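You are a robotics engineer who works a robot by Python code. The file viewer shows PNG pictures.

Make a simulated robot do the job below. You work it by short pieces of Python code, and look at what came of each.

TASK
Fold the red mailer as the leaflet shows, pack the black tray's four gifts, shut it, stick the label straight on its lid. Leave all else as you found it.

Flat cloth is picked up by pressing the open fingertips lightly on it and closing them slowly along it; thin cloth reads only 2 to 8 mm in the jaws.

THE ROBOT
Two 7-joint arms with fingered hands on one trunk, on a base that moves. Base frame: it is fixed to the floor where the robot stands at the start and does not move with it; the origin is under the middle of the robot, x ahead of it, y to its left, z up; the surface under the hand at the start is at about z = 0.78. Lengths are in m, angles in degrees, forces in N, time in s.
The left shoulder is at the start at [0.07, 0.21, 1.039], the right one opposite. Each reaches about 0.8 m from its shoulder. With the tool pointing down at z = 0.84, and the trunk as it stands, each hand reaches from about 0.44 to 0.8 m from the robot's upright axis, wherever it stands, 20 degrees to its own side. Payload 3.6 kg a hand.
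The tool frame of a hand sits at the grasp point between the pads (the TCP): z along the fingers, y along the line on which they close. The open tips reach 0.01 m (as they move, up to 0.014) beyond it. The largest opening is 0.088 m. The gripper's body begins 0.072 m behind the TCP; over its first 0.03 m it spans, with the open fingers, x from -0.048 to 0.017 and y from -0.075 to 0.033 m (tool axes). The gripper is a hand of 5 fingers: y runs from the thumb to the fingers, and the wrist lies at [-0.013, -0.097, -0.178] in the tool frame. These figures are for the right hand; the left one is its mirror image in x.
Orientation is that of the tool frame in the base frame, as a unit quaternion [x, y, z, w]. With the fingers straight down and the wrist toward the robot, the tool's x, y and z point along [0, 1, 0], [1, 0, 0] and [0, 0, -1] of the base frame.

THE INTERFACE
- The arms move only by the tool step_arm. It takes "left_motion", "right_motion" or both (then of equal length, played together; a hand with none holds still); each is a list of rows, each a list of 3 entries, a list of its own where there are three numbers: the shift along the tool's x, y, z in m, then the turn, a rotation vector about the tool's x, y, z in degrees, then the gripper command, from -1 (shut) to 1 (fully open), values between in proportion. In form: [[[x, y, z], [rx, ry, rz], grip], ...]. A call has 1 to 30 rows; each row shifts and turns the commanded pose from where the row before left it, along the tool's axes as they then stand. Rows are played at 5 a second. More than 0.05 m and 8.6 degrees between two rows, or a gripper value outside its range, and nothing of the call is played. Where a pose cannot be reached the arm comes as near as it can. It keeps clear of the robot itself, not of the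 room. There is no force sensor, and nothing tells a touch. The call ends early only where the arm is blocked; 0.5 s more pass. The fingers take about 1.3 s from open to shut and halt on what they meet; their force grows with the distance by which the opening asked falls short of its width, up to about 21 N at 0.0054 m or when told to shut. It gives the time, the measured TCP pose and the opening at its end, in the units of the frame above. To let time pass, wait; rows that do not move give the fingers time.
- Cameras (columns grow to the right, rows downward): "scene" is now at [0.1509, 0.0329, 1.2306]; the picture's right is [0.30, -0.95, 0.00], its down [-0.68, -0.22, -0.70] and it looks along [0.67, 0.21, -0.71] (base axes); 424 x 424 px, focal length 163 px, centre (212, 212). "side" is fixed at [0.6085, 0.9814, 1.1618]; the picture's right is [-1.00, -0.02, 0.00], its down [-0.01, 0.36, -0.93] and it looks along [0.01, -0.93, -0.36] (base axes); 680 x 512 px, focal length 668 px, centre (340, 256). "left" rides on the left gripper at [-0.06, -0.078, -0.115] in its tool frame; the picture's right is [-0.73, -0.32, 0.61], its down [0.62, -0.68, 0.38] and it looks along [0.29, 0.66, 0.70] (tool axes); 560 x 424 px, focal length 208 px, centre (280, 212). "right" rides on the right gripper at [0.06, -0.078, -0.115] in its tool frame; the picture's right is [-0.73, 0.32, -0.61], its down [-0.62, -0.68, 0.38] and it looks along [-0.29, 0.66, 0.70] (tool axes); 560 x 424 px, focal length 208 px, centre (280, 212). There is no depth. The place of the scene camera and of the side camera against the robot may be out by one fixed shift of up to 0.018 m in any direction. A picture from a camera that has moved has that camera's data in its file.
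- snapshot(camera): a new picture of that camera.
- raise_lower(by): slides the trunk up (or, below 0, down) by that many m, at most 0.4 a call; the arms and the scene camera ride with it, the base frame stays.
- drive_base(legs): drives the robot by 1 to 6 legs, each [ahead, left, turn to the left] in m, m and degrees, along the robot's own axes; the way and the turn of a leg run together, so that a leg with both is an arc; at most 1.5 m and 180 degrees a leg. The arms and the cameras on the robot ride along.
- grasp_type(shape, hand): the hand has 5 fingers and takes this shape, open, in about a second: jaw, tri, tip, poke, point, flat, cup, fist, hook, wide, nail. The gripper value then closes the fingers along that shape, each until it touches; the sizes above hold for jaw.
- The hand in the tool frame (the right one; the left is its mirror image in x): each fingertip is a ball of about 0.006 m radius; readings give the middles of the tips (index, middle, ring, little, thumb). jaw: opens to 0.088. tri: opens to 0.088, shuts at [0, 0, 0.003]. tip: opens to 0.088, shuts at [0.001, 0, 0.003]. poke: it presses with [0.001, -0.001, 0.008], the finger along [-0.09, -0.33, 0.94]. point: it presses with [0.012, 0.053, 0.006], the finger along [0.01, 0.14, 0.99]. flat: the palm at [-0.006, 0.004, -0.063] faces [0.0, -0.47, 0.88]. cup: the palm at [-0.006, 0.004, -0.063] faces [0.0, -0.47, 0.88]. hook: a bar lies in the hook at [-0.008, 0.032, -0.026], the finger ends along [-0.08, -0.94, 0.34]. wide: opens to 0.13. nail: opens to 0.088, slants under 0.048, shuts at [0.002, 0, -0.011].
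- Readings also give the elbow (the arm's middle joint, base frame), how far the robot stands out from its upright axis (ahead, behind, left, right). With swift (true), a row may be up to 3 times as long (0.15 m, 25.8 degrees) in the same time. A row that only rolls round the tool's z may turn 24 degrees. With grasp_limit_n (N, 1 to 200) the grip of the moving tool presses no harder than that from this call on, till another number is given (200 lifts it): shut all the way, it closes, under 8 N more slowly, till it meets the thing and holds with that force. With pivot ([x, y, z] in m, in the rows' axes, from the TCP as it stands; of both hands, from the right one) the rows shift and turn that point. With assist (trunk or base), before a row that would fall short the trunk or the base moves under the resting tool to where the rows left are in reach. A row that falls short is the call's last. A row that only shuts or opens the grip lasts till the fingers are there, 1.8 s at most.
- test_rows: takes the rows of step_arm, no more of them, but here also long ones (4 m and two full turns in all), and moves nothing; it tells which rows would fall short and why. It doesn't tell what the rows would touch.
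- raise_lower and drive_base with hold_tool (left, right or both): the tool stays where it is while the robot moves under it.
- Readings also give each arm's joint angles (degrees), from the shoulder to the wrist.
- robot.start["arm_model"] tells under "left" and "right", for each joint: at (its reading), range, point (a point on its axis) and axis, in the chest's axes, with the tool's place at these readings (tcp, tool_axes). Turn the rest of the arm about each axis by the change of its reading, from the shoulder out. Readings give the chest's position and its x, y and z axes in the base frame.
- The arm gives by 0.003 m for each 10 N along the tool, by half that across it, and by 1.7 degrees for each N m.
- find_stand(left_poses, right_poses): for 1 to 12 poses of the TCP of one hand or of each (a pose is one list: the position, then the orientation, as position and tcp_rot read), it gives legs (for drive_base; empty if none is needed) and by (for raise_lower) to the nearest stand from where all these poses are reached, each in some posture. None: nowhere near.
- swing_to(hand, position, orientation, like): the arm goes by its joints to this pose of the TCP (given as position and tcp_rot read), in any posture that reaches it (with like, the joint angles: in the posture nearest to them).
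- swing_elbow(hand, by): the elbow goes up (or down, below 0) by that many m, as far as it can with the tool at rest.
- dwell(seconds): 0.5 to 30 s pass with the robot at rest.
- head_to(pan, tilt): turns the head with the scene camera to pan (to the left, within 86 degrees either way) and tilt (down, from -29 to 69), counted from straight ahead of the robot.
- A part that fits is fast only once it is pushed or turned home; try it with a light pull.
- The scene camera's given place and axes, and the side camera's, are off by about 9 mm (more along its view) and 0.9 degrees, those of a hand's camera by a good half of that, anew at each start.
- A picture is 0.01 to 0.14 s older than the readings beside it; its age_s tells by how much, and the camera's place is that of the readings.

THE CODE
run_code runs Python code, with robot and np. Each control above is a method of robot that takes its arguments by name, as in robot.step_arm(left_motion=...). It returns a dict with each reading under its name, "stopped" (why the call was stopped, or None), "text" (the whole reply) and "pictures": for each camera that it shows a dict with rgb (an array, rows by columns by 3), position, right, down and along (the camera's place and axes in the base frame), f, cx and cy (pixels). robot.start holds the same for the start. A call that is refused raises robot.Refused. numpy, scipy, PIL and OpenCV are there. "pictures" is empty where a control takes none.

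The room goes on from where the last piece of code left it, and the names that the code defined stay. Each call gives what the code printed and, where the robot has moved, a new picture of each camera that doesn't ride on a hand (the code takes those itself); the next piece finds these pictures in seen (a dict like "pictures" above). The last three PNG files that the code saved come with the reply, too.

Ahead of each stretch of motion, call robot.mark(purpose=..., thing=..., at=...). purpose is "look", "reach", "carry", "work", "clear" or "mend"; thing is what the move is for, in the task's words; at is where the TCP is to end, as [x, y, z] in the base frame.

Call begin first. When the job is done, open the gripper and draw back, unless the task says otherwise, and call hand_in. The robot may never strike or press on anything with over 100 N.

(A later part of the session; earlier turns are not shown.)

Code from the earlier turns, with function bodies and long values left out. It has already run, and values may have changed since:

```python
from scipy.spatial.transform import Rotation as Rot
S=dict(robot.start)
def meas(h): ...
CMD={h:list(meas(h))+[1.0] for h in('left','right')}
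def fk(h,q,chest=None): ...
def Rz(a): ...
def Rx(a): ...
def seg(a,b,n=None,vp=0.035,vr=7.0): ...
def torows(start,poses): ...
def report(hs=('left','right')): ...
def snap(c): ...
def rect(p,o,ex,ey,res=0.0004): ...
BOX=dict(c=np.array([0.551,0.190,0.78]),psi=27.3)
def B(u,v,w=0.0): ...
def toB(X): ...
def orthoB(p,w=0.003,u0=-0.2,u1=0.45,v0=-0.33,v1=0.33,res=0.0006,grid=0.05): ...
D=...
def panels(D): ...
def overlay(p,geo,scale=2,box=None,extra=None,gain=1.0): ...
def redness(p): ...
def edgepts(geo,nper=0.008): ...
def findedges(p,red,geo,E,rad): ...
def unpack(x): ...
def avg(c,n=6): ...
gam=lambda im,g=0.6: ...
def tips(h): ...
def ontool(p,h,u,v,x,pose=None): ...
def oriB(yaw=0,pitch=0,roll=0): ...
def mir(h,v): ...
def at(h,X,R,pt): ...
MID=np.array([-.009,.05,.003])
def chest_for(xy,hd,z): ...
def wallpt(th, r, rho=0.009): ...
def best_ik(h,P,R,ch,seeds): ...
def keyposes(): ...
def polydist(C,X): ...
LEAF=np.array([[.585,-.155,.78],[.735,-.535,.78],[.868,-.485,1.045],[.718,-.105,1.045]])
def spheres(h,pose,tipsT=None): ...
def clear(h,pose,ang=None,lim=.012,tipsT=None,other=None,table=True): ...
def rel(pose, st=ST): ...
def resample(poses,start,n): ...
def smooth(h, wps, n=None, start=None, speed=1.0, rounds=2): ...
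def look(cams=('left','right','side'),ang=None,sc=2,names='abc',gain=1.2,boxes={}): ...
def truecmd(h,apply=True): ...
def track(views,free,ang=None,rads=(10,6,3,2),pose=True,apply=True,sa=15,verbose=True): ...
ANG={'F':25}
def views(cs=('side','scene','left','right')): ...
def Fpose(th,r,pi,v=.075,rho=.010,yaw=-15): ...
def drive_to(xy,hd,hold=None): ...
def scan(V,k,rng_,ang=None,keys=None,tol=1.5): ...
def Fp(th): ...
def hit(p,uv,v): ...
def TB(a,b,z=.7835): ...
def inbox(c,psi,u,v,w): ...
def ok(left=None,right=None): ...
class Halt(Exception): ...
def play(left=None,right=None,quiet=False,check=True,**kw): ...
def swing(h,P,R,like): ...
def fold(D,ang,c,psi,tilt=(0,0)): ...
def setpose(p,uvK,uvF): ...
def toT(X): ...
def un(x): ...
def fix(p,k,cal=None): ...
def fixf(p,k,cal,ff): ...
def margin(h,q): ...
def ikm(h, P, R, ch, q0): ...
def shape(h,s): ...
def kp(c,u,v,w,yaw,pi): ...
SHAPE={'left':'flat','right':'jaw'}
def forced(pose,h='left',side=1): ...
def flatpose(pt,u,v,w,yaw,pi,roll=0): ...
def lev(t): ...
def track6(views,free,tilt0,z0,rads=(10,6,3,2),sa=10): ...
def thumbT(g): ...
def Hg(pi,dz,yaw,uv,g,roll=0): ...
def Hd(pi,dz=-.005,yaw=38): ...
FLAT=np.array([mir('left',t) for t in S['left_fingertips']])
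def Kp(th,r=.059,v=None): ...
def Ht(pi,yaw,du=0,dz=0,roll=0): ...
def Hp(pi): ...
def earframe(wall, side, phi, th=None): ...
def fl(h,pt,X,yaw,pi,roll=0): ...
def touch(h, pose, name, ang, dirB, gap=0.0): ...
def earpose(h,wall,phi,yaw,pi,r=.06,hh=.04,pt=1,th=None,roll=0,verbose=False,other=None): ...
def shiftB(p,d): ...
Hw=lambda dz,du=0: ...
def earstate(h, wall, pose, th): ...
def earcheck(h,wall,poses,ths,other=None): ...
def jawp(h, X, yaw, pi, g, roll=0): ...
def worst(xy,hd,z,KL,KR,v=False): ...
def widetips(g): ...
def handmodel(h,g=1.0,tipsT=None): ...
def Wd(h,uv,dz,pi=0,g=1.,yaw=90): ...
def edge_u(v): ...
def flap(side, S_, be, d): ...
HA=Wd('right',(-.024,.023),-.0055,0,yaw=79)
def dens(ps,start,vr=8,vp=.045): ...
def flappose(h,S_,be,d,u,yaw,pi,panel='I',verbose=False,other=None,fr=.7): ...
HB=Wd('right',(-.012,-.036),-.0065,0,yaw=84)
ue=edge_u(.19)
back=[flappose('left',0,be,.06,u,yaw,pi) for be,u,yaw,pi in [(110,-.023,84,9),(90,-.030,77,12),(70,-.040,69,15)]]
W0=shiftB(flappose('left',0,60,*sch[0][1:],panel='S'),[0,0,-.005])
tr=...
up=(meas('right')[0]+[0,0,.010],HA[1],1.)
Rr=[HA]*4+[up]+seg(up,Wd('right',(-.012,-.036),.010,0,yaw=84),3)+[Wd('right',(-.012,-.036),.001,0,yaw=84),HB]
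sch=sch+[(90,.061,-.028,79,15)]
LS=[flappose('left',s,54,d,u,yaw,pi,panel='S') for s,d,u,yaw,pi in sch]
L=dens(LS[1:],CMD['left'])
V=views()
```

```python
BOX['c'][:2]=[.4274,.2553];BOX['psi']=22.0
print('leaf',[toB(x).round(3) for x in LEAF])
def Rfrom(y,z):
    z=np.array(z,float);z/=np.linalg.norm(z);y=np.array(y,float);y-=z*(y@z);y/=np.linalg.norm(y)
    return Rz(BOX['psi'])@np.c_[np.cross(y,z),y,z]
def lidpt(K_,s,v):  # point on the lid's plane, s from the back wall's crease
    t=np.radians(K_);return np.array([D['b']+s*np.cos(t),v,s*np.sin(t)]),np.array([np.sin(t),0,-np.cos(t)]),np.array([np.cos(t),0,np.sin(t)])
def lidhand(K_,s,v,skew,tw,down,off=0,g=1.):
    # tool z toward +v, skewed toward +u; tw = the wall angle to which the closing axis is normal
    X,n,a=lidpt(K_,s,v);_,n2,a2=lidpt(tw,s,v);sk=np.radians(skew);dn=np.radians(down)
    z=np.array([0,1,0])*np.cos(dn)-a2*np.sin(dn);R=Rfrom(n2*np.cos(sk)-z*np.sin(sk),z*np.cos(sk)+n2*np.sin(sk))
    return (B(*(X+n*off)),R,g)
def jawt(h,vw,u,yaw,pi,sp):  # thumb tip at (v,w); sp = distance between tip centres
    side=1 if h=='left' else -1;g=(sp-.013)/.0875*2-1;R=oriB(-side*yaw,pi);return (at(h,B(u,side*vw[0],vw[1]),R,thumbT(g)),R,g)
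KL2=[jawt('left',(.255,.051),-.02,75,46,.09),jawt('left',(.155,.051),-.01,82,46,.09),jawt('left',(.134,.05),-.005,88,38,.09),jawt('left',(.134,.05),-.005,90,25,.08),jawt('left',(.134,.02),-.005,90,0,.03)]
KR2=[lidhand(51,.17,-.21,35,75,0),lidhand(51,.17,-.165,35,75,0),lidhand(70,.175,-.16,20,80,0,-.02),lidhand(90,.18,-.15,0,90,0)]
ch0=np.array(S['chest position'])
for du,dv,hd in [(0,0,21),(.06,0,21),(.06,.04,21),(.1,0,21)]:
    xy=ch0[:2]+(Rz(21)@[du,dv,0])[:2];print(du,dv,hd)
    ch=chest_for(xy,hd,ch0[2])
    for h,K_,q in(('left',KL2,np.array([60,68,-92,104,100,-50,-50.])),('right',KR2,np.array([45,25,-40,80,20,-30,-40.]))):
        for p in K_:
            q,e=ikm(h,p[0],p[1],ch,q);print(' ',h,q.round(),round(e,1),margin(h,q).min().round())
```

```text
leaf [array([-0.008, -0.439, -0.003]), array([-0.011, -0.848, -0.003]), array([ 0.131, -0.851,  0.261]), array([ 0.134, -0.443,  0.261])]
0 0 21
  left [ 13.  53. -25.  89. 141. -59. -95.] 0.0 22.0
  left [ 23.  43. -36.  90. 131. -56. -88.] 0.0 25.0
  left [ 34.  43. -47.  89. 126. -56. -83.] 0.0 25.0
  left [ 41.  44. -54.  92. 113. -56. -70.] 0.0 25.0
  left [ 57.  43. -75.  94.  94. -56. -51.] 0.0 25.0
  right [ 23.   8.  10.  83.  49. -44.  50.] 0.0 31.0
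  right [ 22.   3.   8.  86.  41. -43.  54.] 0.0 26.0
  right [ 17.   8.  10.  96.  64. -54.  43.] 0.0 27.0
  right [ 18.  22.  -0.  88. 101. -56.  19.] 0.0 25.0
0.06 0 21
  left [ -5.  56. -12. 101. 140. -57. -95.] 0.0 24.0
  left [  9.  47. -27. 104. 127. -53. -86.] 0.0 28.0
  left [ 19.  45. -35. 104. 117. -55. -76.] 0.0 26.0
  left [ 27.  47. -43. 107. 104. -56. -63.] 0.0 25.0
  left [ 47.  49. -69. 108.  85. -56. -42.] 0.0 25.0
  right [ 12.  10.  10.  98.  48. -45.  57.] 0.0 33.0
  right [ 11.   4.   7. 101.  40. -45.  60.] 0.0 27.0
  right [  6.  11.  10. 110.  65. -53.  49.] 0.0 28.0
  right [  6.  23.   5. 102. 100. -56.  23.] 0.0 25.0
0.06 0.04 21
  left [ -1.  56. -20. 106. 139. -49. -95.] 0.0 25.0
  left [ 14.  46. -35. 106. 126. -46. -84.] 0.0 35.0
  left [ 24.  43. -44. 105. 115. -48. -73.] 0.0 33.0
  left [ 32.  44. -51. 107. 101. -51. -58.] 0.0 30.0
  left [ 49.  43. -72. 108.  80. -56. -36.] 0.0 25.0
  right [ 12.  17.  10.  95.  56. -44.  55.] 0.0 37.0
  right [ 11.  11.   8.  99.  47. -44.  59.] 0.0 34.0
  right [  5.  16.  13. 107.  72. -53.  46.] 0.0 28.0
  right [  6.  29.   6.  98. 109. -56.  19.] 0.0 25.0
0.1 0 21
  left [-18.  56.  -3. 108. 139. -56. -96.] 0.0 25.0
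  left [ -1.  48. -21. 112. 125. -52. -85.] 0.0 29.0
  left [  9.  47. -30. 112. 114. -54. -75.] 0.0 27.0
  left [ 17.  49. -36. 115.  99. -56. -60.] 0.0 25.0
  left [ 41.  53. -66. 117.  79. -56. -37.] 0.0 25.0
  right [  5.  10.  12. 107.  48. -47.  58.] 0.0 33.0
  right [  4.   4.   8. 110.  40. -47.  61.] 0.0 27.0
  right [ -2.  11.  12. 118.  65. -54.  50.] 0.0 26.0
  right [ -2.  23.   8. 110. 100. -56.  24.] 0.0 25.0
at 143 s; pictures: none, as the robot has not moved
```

```python
def hookpose(K_,skew,tw,vt=-.147,s=.178,g=1.,gap=0.,verbose=False):
    p=lidhand(K_,s,-.16,skew,tw,0,g=g);t=toB(p[0]+p[1]@MID);p=shiftB(p,[0,vt-t[1],0])
    ang=dict(ANG,K=K_,lid=0);n=lidpt(K_,s,0)[1]
    X=fold(D,ang,BOX['c'],BOX['psi'])[0]['Dr'];X=X[0]-X[2]*.00125
    C,r,nm=spheres('right',p);k=[i for i,x in enumerate(nm) if x[0] in 'imrl' and x!='ring'];d=-Rz(BOX['psi'])@n;sft=-.03
    while sft<.08:
        e=polydist(C[k]+d*sft,X)-r[k]-.00125
        if e.min()<gap+1e-4: break
        sft+=max(e.min()-gap,1e-4)*.9
    p=(p[0]+d*sft,p[1],g)
    if verbose:
        q,e_=ikm('right',p[0],p[1],None,np.array([22,8,10,85,50,-44,50.]));print(K_,nm[k[e.argmin()]],round(sft,3),clear('right',p,ang,lim=.02),q.round(),round(e_,1),'wrist',toB(fk('right',q)[2][6]).round(2),'elbow',toB(fk('right',q)[2][3]).round(2))
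    return p
ANG.update(Sl=43,Rl=38,Il=14,eKl=64,eFl=66,F=70,K=51)
HK=[hookpose(K_,sk,tw,verbose=True) for K_,sk,tw in [(51,25,65),(58,23,69),(66,20,74),(74,16,79),(82,11,84),(90,6,89)]]
A0_=hookpose(51,25,65,gap=.012,verbose=True);A1_=shiftB(A0_,[-.012,-.06,.01])
up=(meas('right')[0]+[0,0,.06],HB[1],1.)
def mixp(a,b,s): return (a[0]*(1-s)+b[0]*s,a[1]@Rot.from_rotvec(Rot.from_matrix(a[1].T@b[1]).as_rotvec()*s).as_matrix(),a[2]*(1-s)+b[2]*s)
m1=mixp(up,A1_,.3);m1=(B(.0,-.06,.13),m1[1],1.)
m2=mixp(up,A1_,.7);m2=(B(.06,-.19,.16),m2[1],1.)
RP=smooth('right',[up,m1,m2,A1_])
q=np.array(S['right_joint angles'],float)
for p in RP:
    q,e=ikm('right',p[0],p[1],None,q);print(toB(p[0]).round(3),clear('right',p,ANG,lim=.025,table=False),q.round(),round(e,1))
print(ok(None,RP+[A0_]+HK))
```

```text
51 l 0.023 ['Dr~l 0'] [ 27.   8.   1.  88.  44. -56.  66.] 0.0 wrist [ 0.07 -0.22  0.19] elbow [-0.25 -0.23  0.12]
58 l 0.026 ['Dr~l 0'] [ 23.   8.   3.  93.  48. -56.  62.] 0.0 wrist [ 0.05 -0.23  0.19] elbow [-0.27 -0.24  0.11]
66 l 0.031 ['Dr~l 0'] [ 18.   8.   5.  99.  55. -56.  56.] 0.0 wrist [ 0.02 -0.24  0.19] elbow [-0.29 -0.24  0.1 ]
74 l 0.038 ['Dr~l 0'] [ 14.  10.   7. 103.  65. -56.  48.] 0.0 wrist [-0.   -0.25  0.19] elbow [-0.32 -0.25  0.09]
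82 l 0.042 ['Dr~l 0'] [ 10.  12.   9. 104.  76. -56.  39.] 0.0 wrist [-0.02 -0.26  0.18] elbow [-0.34 -0.26  0.09]
90 lt 0.046 ['Dr~lt 0'] [  6.  15.   9. 104.  89. -56.  28.] 0.0 wrist [-0.04 -0.27  0.17] elbow [-0.36 -0.28  0.09]
51 l -0.014 ['Dr~palm 10'] [ 31.   4.   4.  76.  45. -53.  57.] 0.0 wrist [ 0.1  -0.22  0.17] elbow [-0.23 -0.22  0.13]
[-0.005  0.034  0.027] [] [ 65.  27. -87.  90.  84. -48. -28.] 0.0
[-0.004  0.021  0.06 ] [] [ 66.  31. -84.  94.  88. -49. -24.] 0.0
[-0.003  0.003  0.078] [] [ 65.  36. -81.  97.  91. -48. -21.] 0.0
[-0.002 -0.014  0.092] [] [ 64.  40. -79.  99.  95. -46. -18.] 0.0
[-0.001 -0.032  0.107] [] [ 63.  45. -76. 100.  99. -44. -15.] 0.0
[ 0.002 -0.05   0.119] [] [ 62.  49. -74. 102. 103. -42. -13.] 0.0
[ 0.007 -0.068  0.127] [] [ 60.  52. -72. 102. 107. -40. -11.] 0.0
[ 0.013 -0.086  0.135] [] [ 58.  55. -70. 101. 111. -38.  -9.] 0.0
[ 0.021 -0.105  0.14 ] [] [ 56.  57. -68. 101. 116. -36.  -7.] 0.0
[ 0.029 -0.123  0.145] [] [ 54.  60. -67. 100. 120. -34.  -6.] 0.0
[ 0.037 -0.141  0.149] [] [ 52.  62. -65.  99. 124. -32.  -4.] 0.0
[ 0.048 -0.158  0.152] [] [ 50.  63. -64.  97. 127. -30.  -1.] 0.0
[ 0.06  -0.172  0.155] [] [ 50.  64. -64.  96. 130. -27.   3.] 0.0
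[ 0.075 -0.182  0.155] [] [ 50.  63. -64.  94. 132. -24.   8.] 0.0
[ 0.095 -0.187  0.154] [] [ 52.  62. -67.  92. 132. -21.  15.] 0.0
[ 0.118 -0.189  0.151] [] [ 55.  60. -71.  89. 132. -17.  22.] 0.0
[ 0.143 -0.189  0.147] [] [ 59.  57. -77.  85. 132. -12.  30.] 0.0
[ 0.168 -0.189  0.143] [] [ 65.  54. -85.  81. 134.  -7.  38.] 0.0
[ 0.193 -0.189  0.139] [] [ 71.  50. -93.  77. 138.  -3.  45.] 0.0
OK
at 143 s; pictures: scene, side
```

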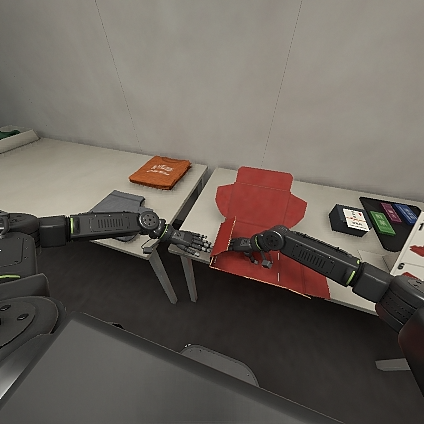

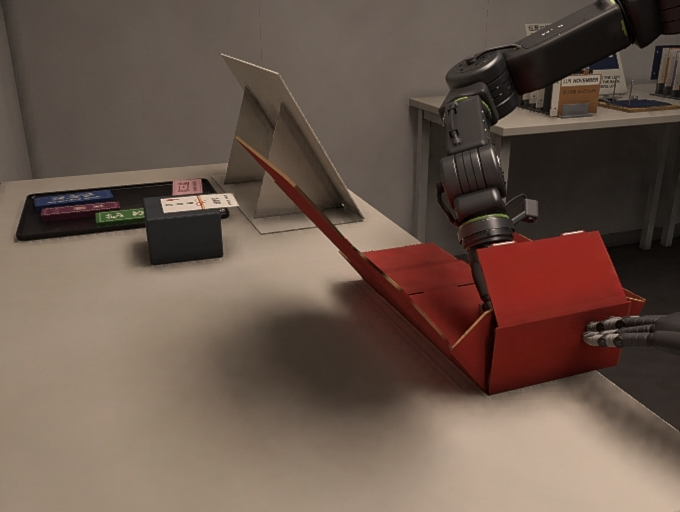

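```python
G=.4
HK=[hookpose(K_,sk,tw,vt=-.138,g=G,verbose=True) for K_,sk,tw in [(51,22,62),(58,20,67),(66,17,72),(74,13,78),(82,9,84),(90,5,89)]]
A0_=hookpose(51,22,62,vt=-.138,g=G,gap=.010,verbose=True)
print(clear('right',A0_,ANG,lim=.02))
A0_=shiftB(HK[0],lidpt(51,0,0)[1]*.014);A1_=shiftB(A0_,[-.004,-.062,.006]);print(clear('right',A0_,ANG,lim=.02),clear('right',A1_,ANG,lim=.02))
m1=(B(.0,-.06,.13),mixp(up,A1_,.3)[1],.8);m2=(B(.07,-.20,.155),mixp(up,A1_,.72)[1],.5)
RP=smooth('right',[up,m1,m2,A1_])+seg(A1_,A0_,3)
for p in RP: 
    c=clear('right',p,ANG,lim=.015,table=False)
    if c: print(toB(p[0]).round(3),c)
Lb=[flappose('left',s,52,d,u,yaw,pi,panel='S') for s,d,u,yaw,pi in [(76,.06,-.029,78,16),(62,.058,-.029,76,17),(48,.056,-.029,75,18)]]
Lend=jawt('left',(.275,.062),-.02,76,42,.1005);Lend=(Lend[0],Lend[1],1.)
Lb+=[shiftB(Lb[-1],[0,.022,-.006])];Lb+=smooth('left',[shiftB(Lb[-1],[0,.06,.015]),Lend],start=Lb[-1],speed=.7)
for p in Lb[3:]: print(toB(p[0]).round(3),clear('left',p,ANG,lim=.015))
SHAPE['left']='jaw';print('jaw',clear('left',Lend,ANG,lim=.03));SHAPE['left']='flat'
print(ok(dens(Lb,CMD['left']),[HB]*5+RP))
```

```text
51 l -0.001 ['Dr~l 0'] [ 31.   8.  -0.  78.  49. -56.  62.] 0.0 wrist [ 0.09 -0.22  0.18] elbow [-0.23 -0.23  0.13]
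58 l 0.001 ['Dr~l 1'] [ 27.   8.   2.  84.  53. -56.  58.] 0.0 wrist [ 0.07 -0.23  0.18] elbow [-0.25 -0.23  0.12]
66 l 0.005 ['Dr~l 0'] [ 23.   9.   4.  90.  59. -56.  53.] 0.0 wrist [ 0.05 -0.24  0.18] elbow [-0.27 -0.24  0.11]
74 l 0.011 ['Dr~l 0'] [ 19.  10.   5.  94.  68. -56.  44.] 0.0 wrist [ 0.03 -0.25  0.18] elbow [-0.29 -0.25  0.1 ]
82 l 0.016 ['Dr~l 0'] [ 15.  12.   6.  96.  78. -56.  35.] 0.0 wrist [ 0.01 -0.26  0.17] elbow [-0.31 -0.26  0.09]
90 l 0.019 ['Dr~l 1'] [ 11.  15.   6.  98.  89. -56.  26.] 0.0 wrist [-0.01 -0.26  0.17] elbow [-0.33 -0.27  0.09]
51 l -0.019 ['lid~tht 20', 'Dr~palm 3'] [ 34.   5.   3.  72.  48. -56.  57.] 0.0 wrist [ 0.11 -0.22  0.17] elbow [-0.22 -0.22  0.14]
['Dr~palm 3']
['Dr~palm 4'] []
[ 0.148 -0.19   0.143] ['Dr~it 12']
[ 0.205 -0.122  0.129] ['Dr~palm 4']
[-0.058  0.269 -0.016] []
[-0.058  0.294 -0.01 ] []
[-0.056  0.315  0.002] []
[-0.046  0.305  0.023] []
[-0.037  0.289  0.042] []
[-0.029  0.272  0.06 ] []
[-0.02   0.256  0.078] []
[-0.011  0.239  0.097] []
jaw ['Il~it 17']
OK
at 143 s; pictures: scene, side
```

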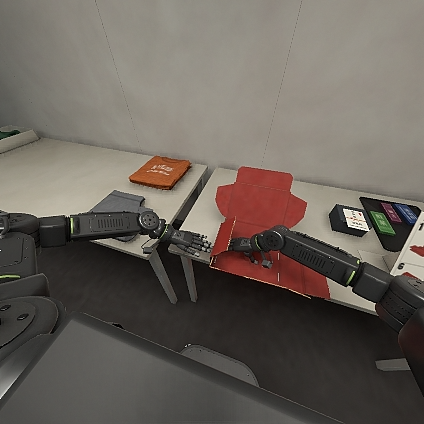

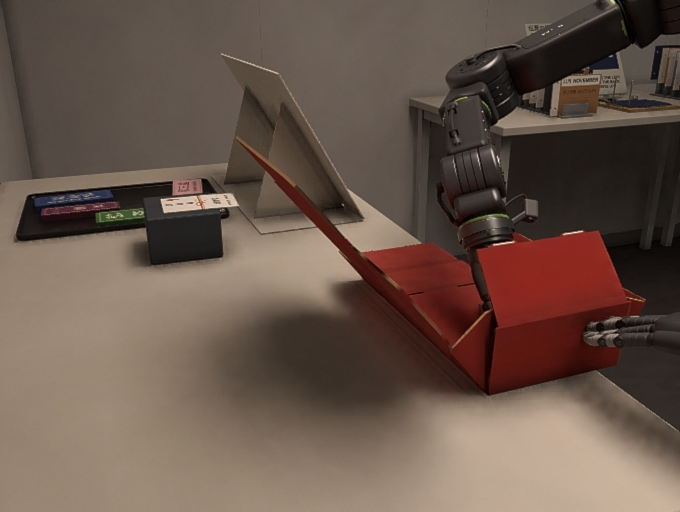

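```python
A0_=shiftB(HK[0],lidpt(51,0,0)[1]*.011+[0,-.006,0]);A1_=shiftB(A0_,[-.002,-.058,.004])
RP=smooth('right',[up,m1,(B(.07,-.205,.155),m2[1],.5),A1_])+seg(A1_,A0_,3)
for p in RP: 
    c=clear('right',p,ANG,lim=.015,table=False)
    if c: print(toB(p[0]).round(3),c)
Lend=jawt('left',(.292,.060),-.02,76,42,.1005);Lend=(Lend[0],Lend[1],1.)
Lb=Lb[:4]+smooth('left',[shiftB(mixp(Lb[3],Lend,.35),[0,.03,0]),Lend],start=Lb[3],speed=.6)
for p in Lb[3:]: print(toB(p[0]).round(3),clear('left',p,ANG,lim=.015))
robot.mark(purpose='reach',thing='lid of the red mailer (to hold the back wall upright)',at=A0_[0].tolist())
play(dens(Lb,CMD['left']),[HB]*5+RP)
shape('left','jaw');SHAPE['left']='jaw'
V=views();scan(V,'Sl',np.arange(25,65,1.),keys=['Il']);track(V,['Sl','Rl','Il','K','F','eKl'],rads=(14,10,6,3,2))
look(('side','left','right'),ANG)
```

```text
[ 0.148 -0.194  0.143] ['Dr~it 15']
[ 0.203 -0.128  0.131] ['Dr~l 10']
[-0.058  0.269 -0.016] []
[-0.051  0.28   0.001] []
[-0.043  0.289  0.02 ] []
[-0.034  0.284  0.04 ] []
[-0.027  0.276  0.058] []
[-0.019  0.266  0.076] []
[-0.011  0.256  0.095] []
left pos [0.3201 0.4897 0.8767] err mm [-1.   1.  -1.3] deg [ 0.2 -0.   0.2] open 0.0 q [  30.   67.  -51.   88.  158.  -56. -105.]
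right pos [0.6627 0.2117 0.9141] err mm [-0.6 -0.8 -0.4] deg [0.1 0.1 0.3] open 0.0899 q [  75.   43. -100.   75.  128.   -1.   61.]
None [[-0.0052, 0.0499, 0.001], [0.0093, 0.0504, 0.0031], [0.0242, 0.0539, -0.0005], [0.037, 0.0504, -0.0183], [-0.0081, -0.0432, 0.0026]] 0.0843
scan Sl 36.0 15.7
fit [0.4264 0.2532] 22.4 {'Sl': (44.0, 0), 'Rl': (24.1, 0), 'Il': (12.5, 23), 'K': (50.7, 0), 'F': (69.5, 41), 'eKl': (64.1, 9)} [64, 135, 34, 60] res 0.3
at 150 s; pictures: scene, side, a.png, b.png, c.png
```

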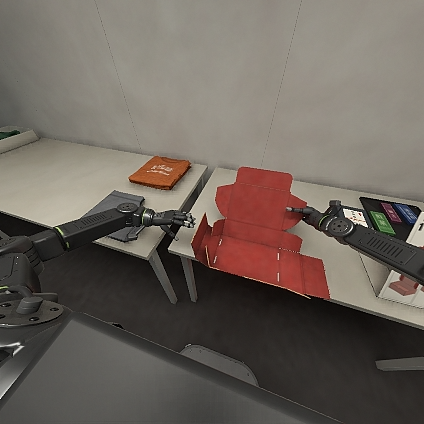

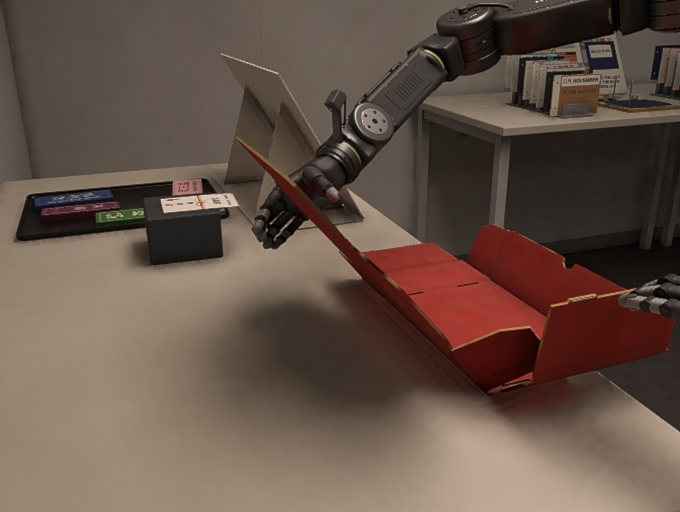

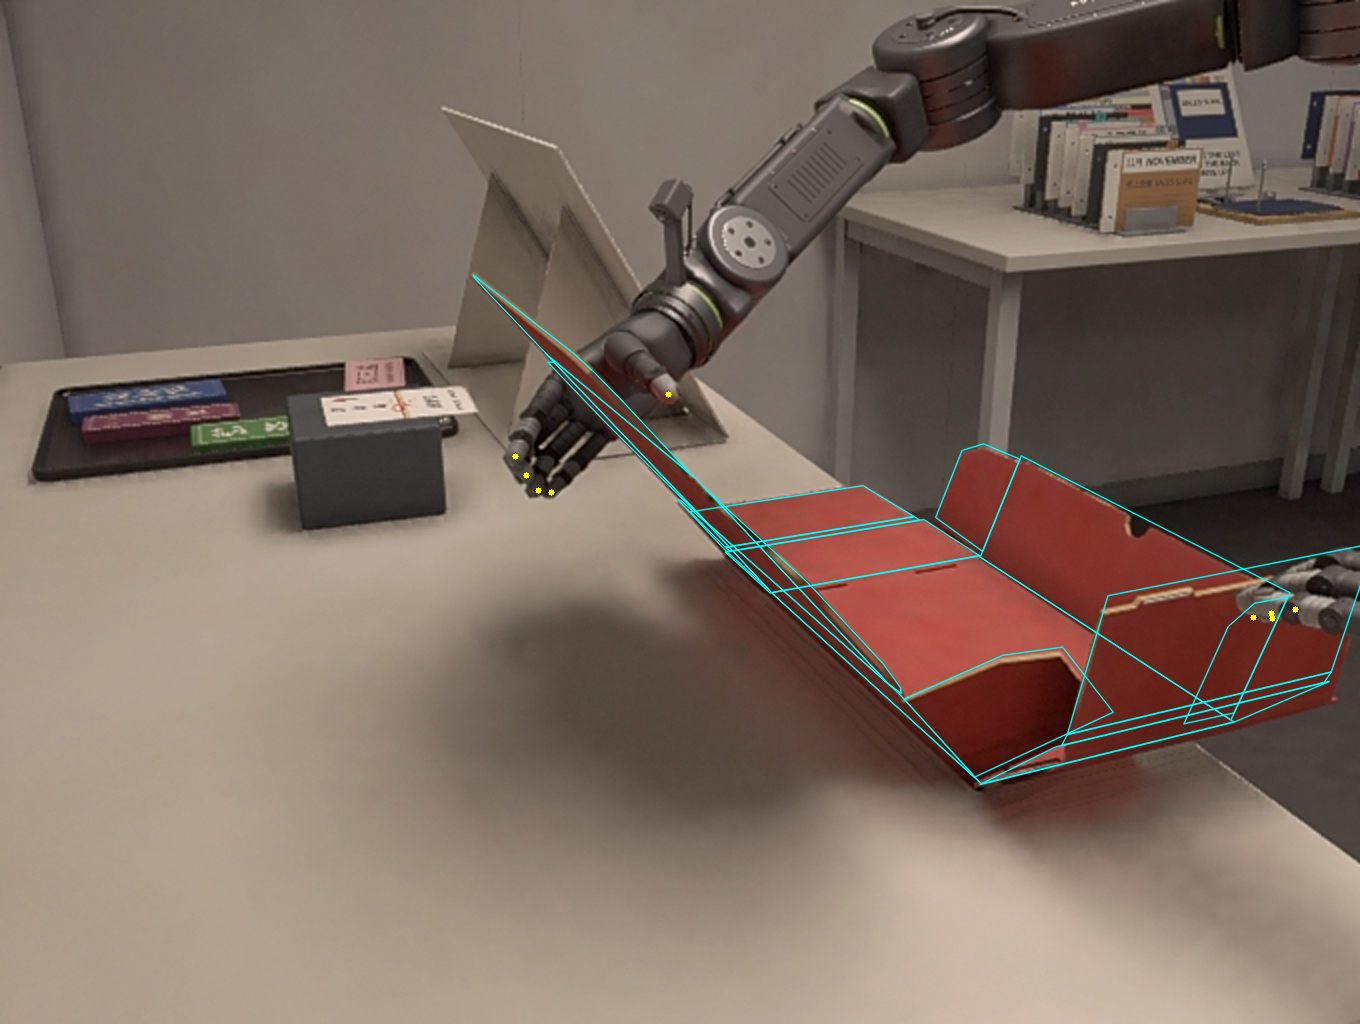

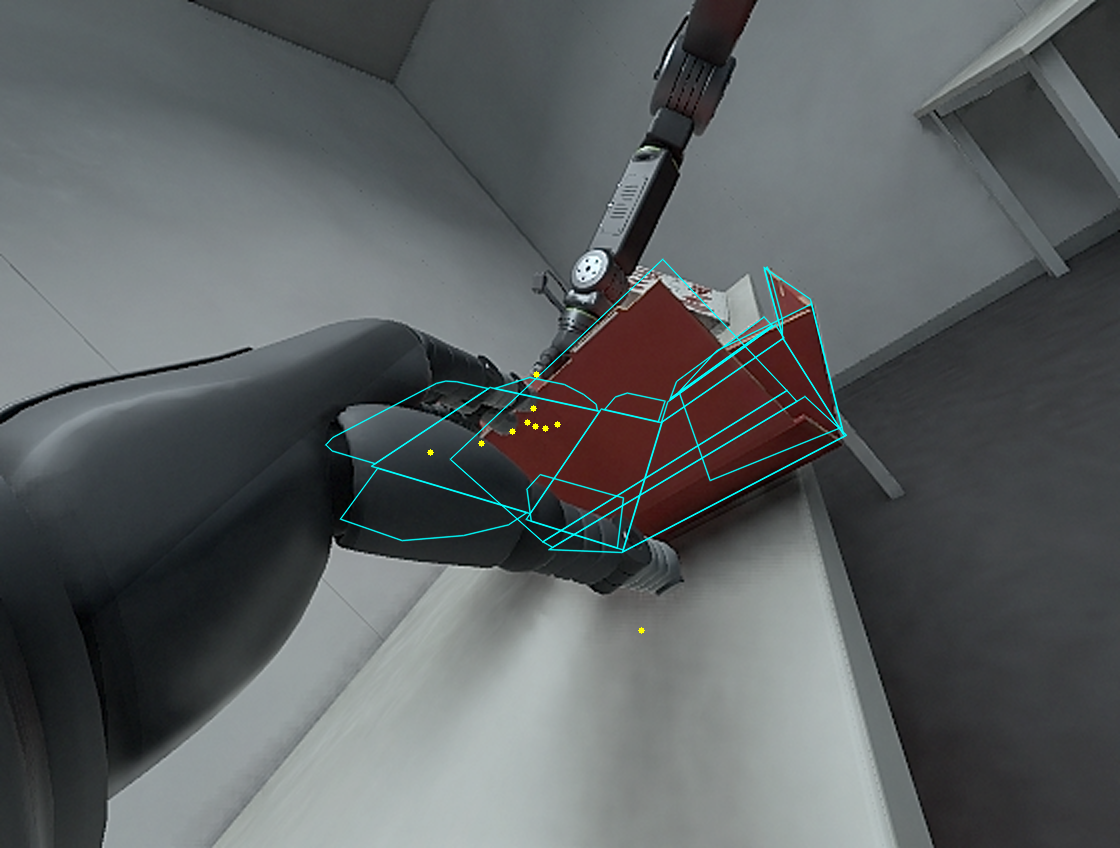

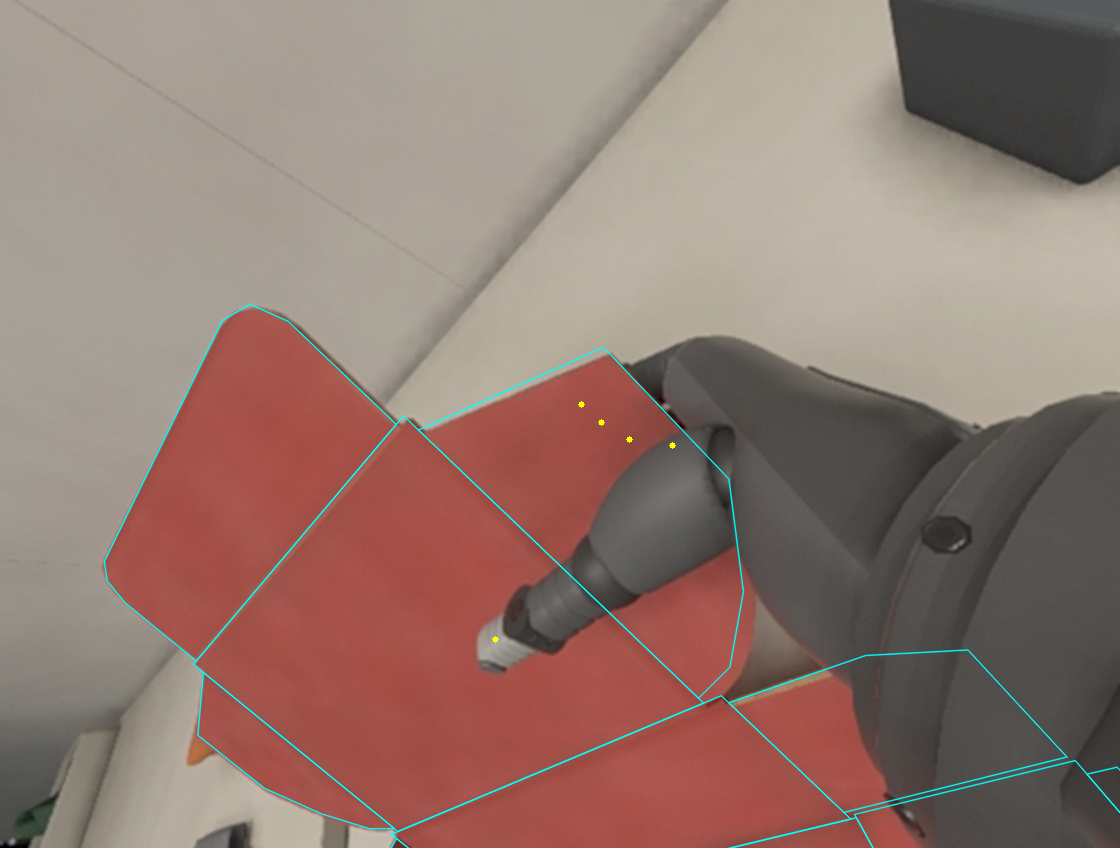

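```python
V=views()
best=[]
for s_ in (30,33,36,39):
    ANG.update(Sl=s_,Rl=36,Il=83-s_-36);x=track(V,['Sl','Il'],rads=(6,4,3,2),apply=False)
ANG.update(Sl=34,Rl=36,Il=14);track(V,['Sl','Il','K','F','eKl','eFl'],rads=(6,4,3,2))
print([toB(t).round(4) for t in tips('left')],clear('left',(*meas('left'),1.),ANG,lim=.03))
look(('side','left'),ANG,boxes={'side':(430,230,680,430)})
```

```text
fit [0.4263 0.2532] 22.3 {'Sl': (38.4, 0), 'Il': (8.7, 23)} [67, 133, 37, 62] res 0.33
fit [0.4263 0.2532] 22.3 {'Sl': (38.3, 0), 'Il': (8.6, 22)} [66, 133, 37, 62] res 0.33
fit [0.4264 0.2532] 22.4 {'Sl': (41.0, 0), 'Il': (4.1, 20)} [64, 133, 37, 61] res 0.31
fit [0.4264 0.2532] 22.4 {'Sl': (41.1, 0), 'Il': (3.9, 20)} [64, 133, 37, 61] res 0.3
fit [0.4264 0.2533] 22.3 {'Sl': (41.0, 0), 'Il': (4.2, 20), 'K': (50.7, 0), 'F': (69.4, 42), 'eKl': (64.2, 9), 'eFl': (73.1, 3)} [64, 131, 38, 61] res 0.31
[array([-0.0043,  0.2213,  0.1255]), array([0.0102, 0.223 , 0.1243]), array([0.0247, 0.2264, 0.1294]), array([0.0336, 0.2435, 0.1403]), array([-0.0234,  0.2869,  0.0622])] ['Il~it 18']
at 150 s; pictures: a.png, b.png
```

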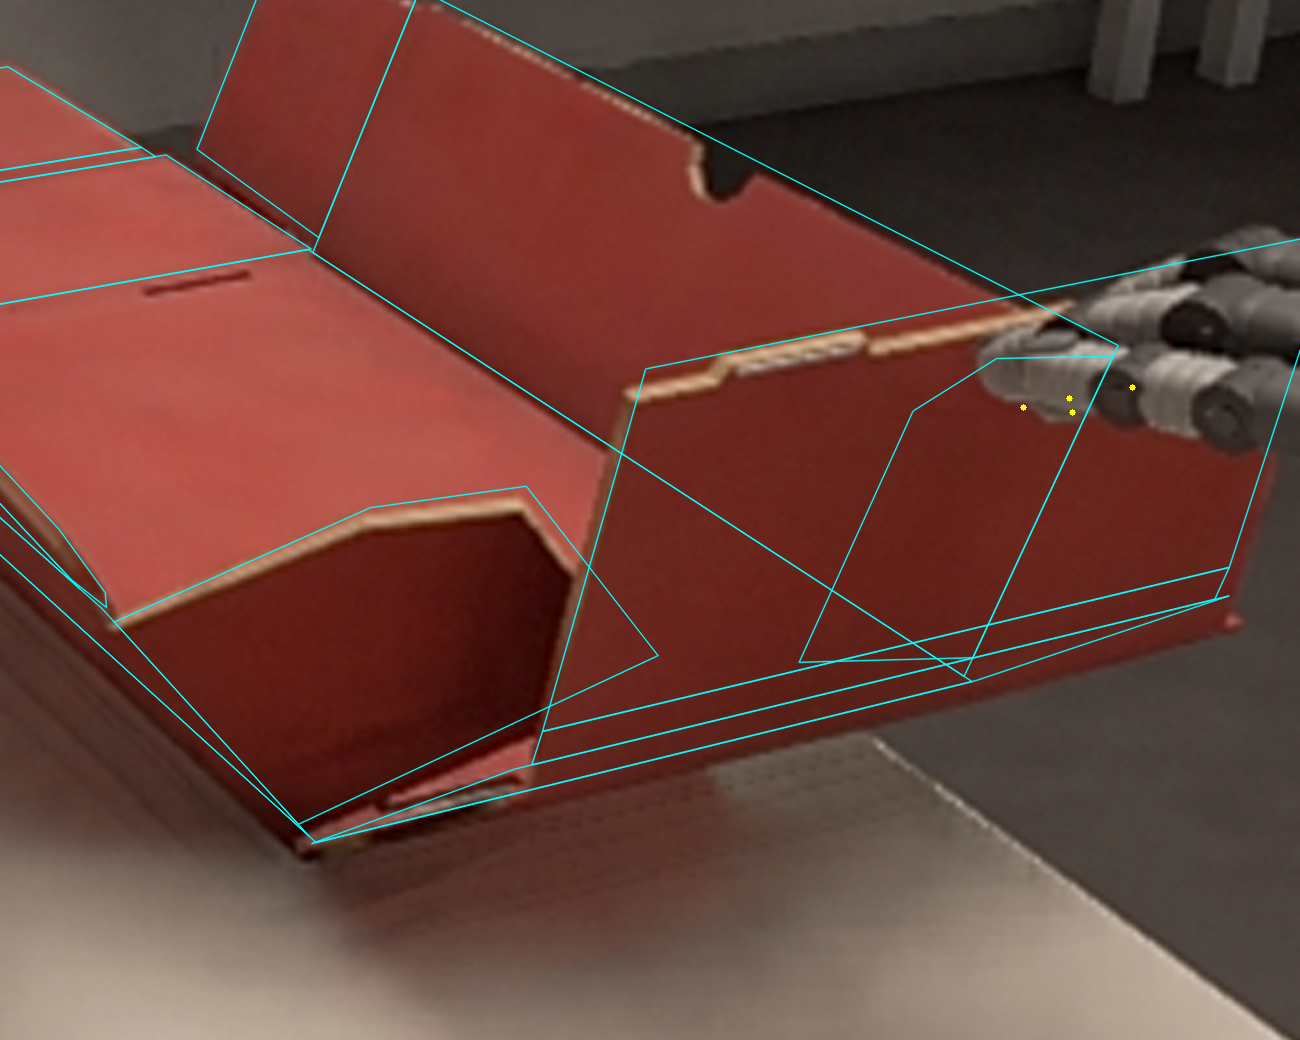

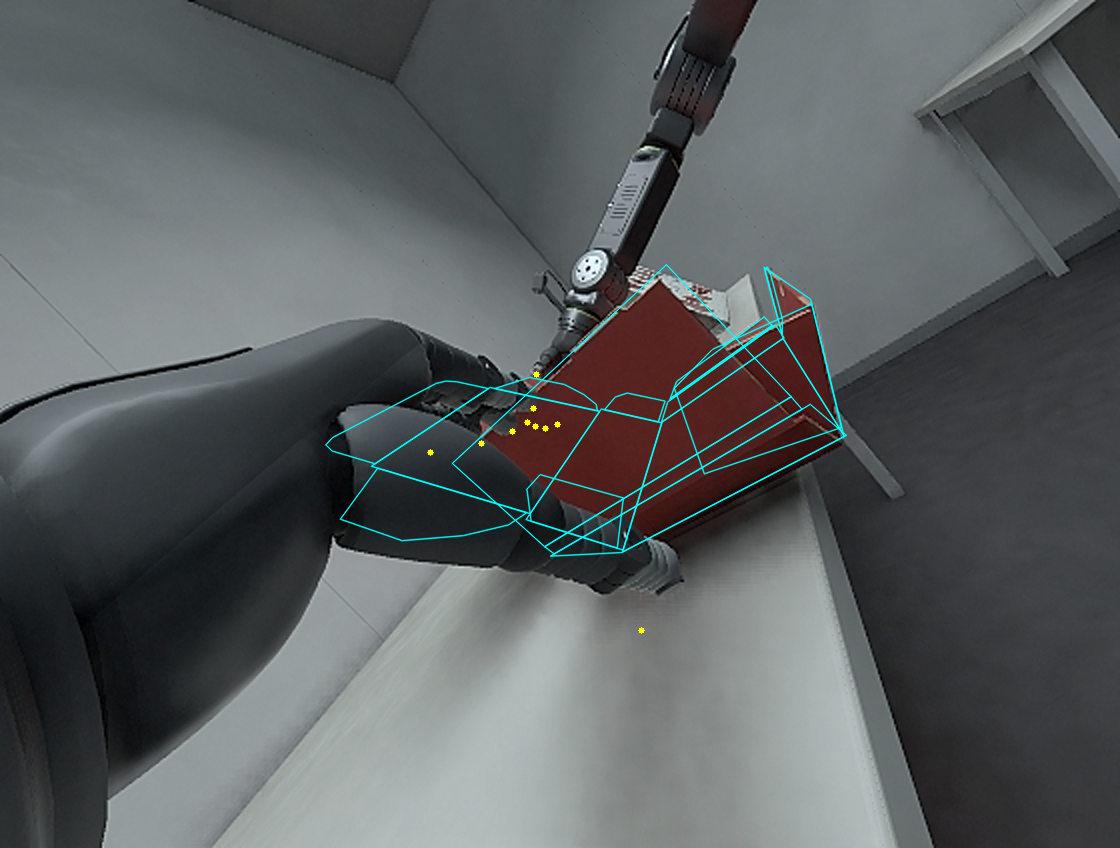

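```python
ANG.update(Sl=37,Rl=34,Il=12,eFl=66,eKl=64,K=51)
def lidgrip(K_,skew,g=-1.,off=0.): return lidhand(K_,.174,-.146,skew,K_,0,off=.00125+off,g=g)
HK=[hookpose(K_,sk,tw,vt=-.140,g=g) for K_,sk,tw,g in [(51,22,62,.4),(56,19,63,.25),(61,15,64,.0),(65,11,65,-.3)]]
GP=lidgrip(66,7)
def mid(p,g): # same fingertip place, smaller opening
    return (p[0]-p[1]@(widetips(g)[1]-widetips(p[2])[1]),p[1],g)
Rr=HK+[mid((GP[0],GP[1],-1.),-.7),GP,GP,GP]
for p,k in zip(Rr,(51,56,61,65,66,66,66,66)): print(toB(p[0]).round(3),round(p[2],2),clear('right',p,dict(ANG,K=k),lim=.006))
L=seg(tuple(CMD['left']),jawt('left',(.268,.046),-.016,78,47,.084),len(Rr))
print(clear('left',L[-1],ANG,lim=.02))
LR=[jawt('left',vw,u,yaw,pi,sp) for vw,u,yaw,pi,sp in [((.250,.048),-.014,79,47,.082),((.225,.053),-.012,80,47,.081),((.200,.057),-.010,82,47,.08),((.178,.058),-.008,84,47,.08),((.160,.056),-.007,86,46,.08),((.148,.055),-.006,88,42,.08),((.139,.053),-.005,89,36,.08),((.1345,.052),-.005,90,30,.08)]]
RR=[lidgrip(k,sk) for k,sk in [(66,7),(66,7),(68,6),(72,5),(77,4),(82,3),(87,2),(90,1)]]
print(ok(L+LR,Rr+RR))
```

```text
[ 0.193 -0.124  0.139] 0.4 ['Dr~l 0']
[ 0.176 -0.127  0.151] 0.25 ['Dr~l -0']
[ 0.158 -0.13   0.161] 0.0 ['Dr~l 0']
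[ 0.143 -0.133  0.168] -0.3 ['Dr~lt -0']
[ 0.145 -0.145  0.162] -0.7 ['Dr~lt -3']
[ 0.154 -0.146  0.158] -1.0 ['Dr~rt -2']
[ 0.154 -0.146  0.158] -1.0 ['Dr~rt -2']
[ 0.154 -0.146  0.158] -1.0 ['Dr~rt -2']
['Il~it 7']
OK
at 150 s; pictures: scene, side
```

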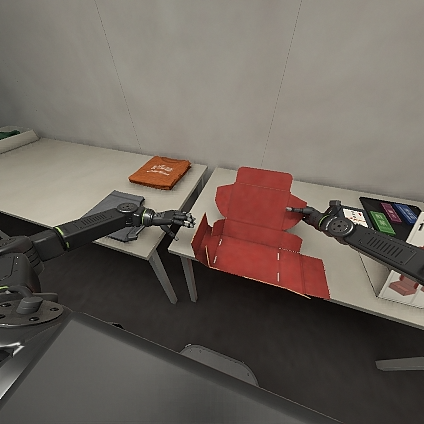

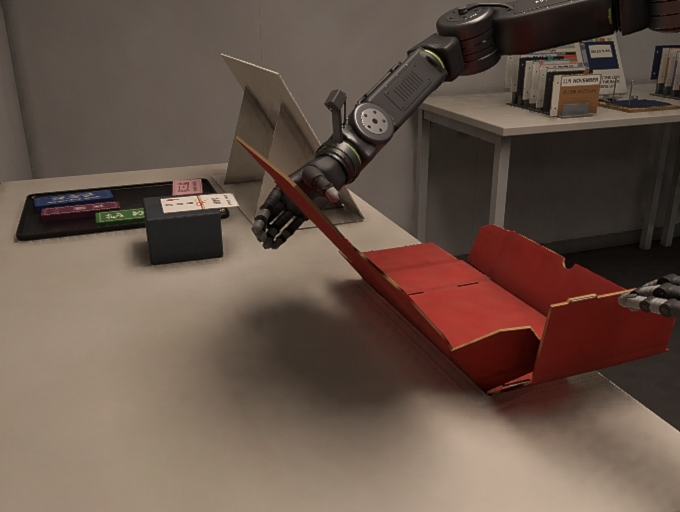

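```python
robot.mark(purpose='work',thing='back wall of the red mailer (hold it upright by the lid)',at=RR[-1][0].tolist())
play(L,Rr,grasp_limit_n=14)
ANG['K']=66
V=views();track(V,['K','lid','F','eKl','Dr'],rads=(14,10,6,3,2))
print(S['right_fingertips'])
look(('side','left','right'),ANG)
```

```text
left pos [0.3258 0.4727 0.8611] err mm [ 0.4  0.6 -0.2] deg [ 0.  -0.1  0.2] open 0.071 q [  19.   57.  -35.   84.  150.  -62. -103.]
right pos [0.624  0.1766 0.9406] err mm [ 0.1  0.  -1.3] deg [-0.4  0.1 -0.1] open 0.0277 q [ 52.  48. -63.  78. 135. -26.  34.]
fit [0.42   0.2551] 19.6 {'K': (64.7, 0), 'lid': (-2.4, 0), 'F': (73.8, 25), 'eKl': (65.3, 14), 'Dr': (-0.1, 34)} [98, 137, 11, 76] res 0.41
[[0.005, 0.0505, 0.0018], [-0.0093, 0.003, 0.0042], [-0.0233, 0.0033, 0.0011], [-0.0364, 0.0069, -0.0098], [0.0005, -0.0138, 0.0028]]
at 154 s; pictures: scene, side, a.png, b.png, c.png
```

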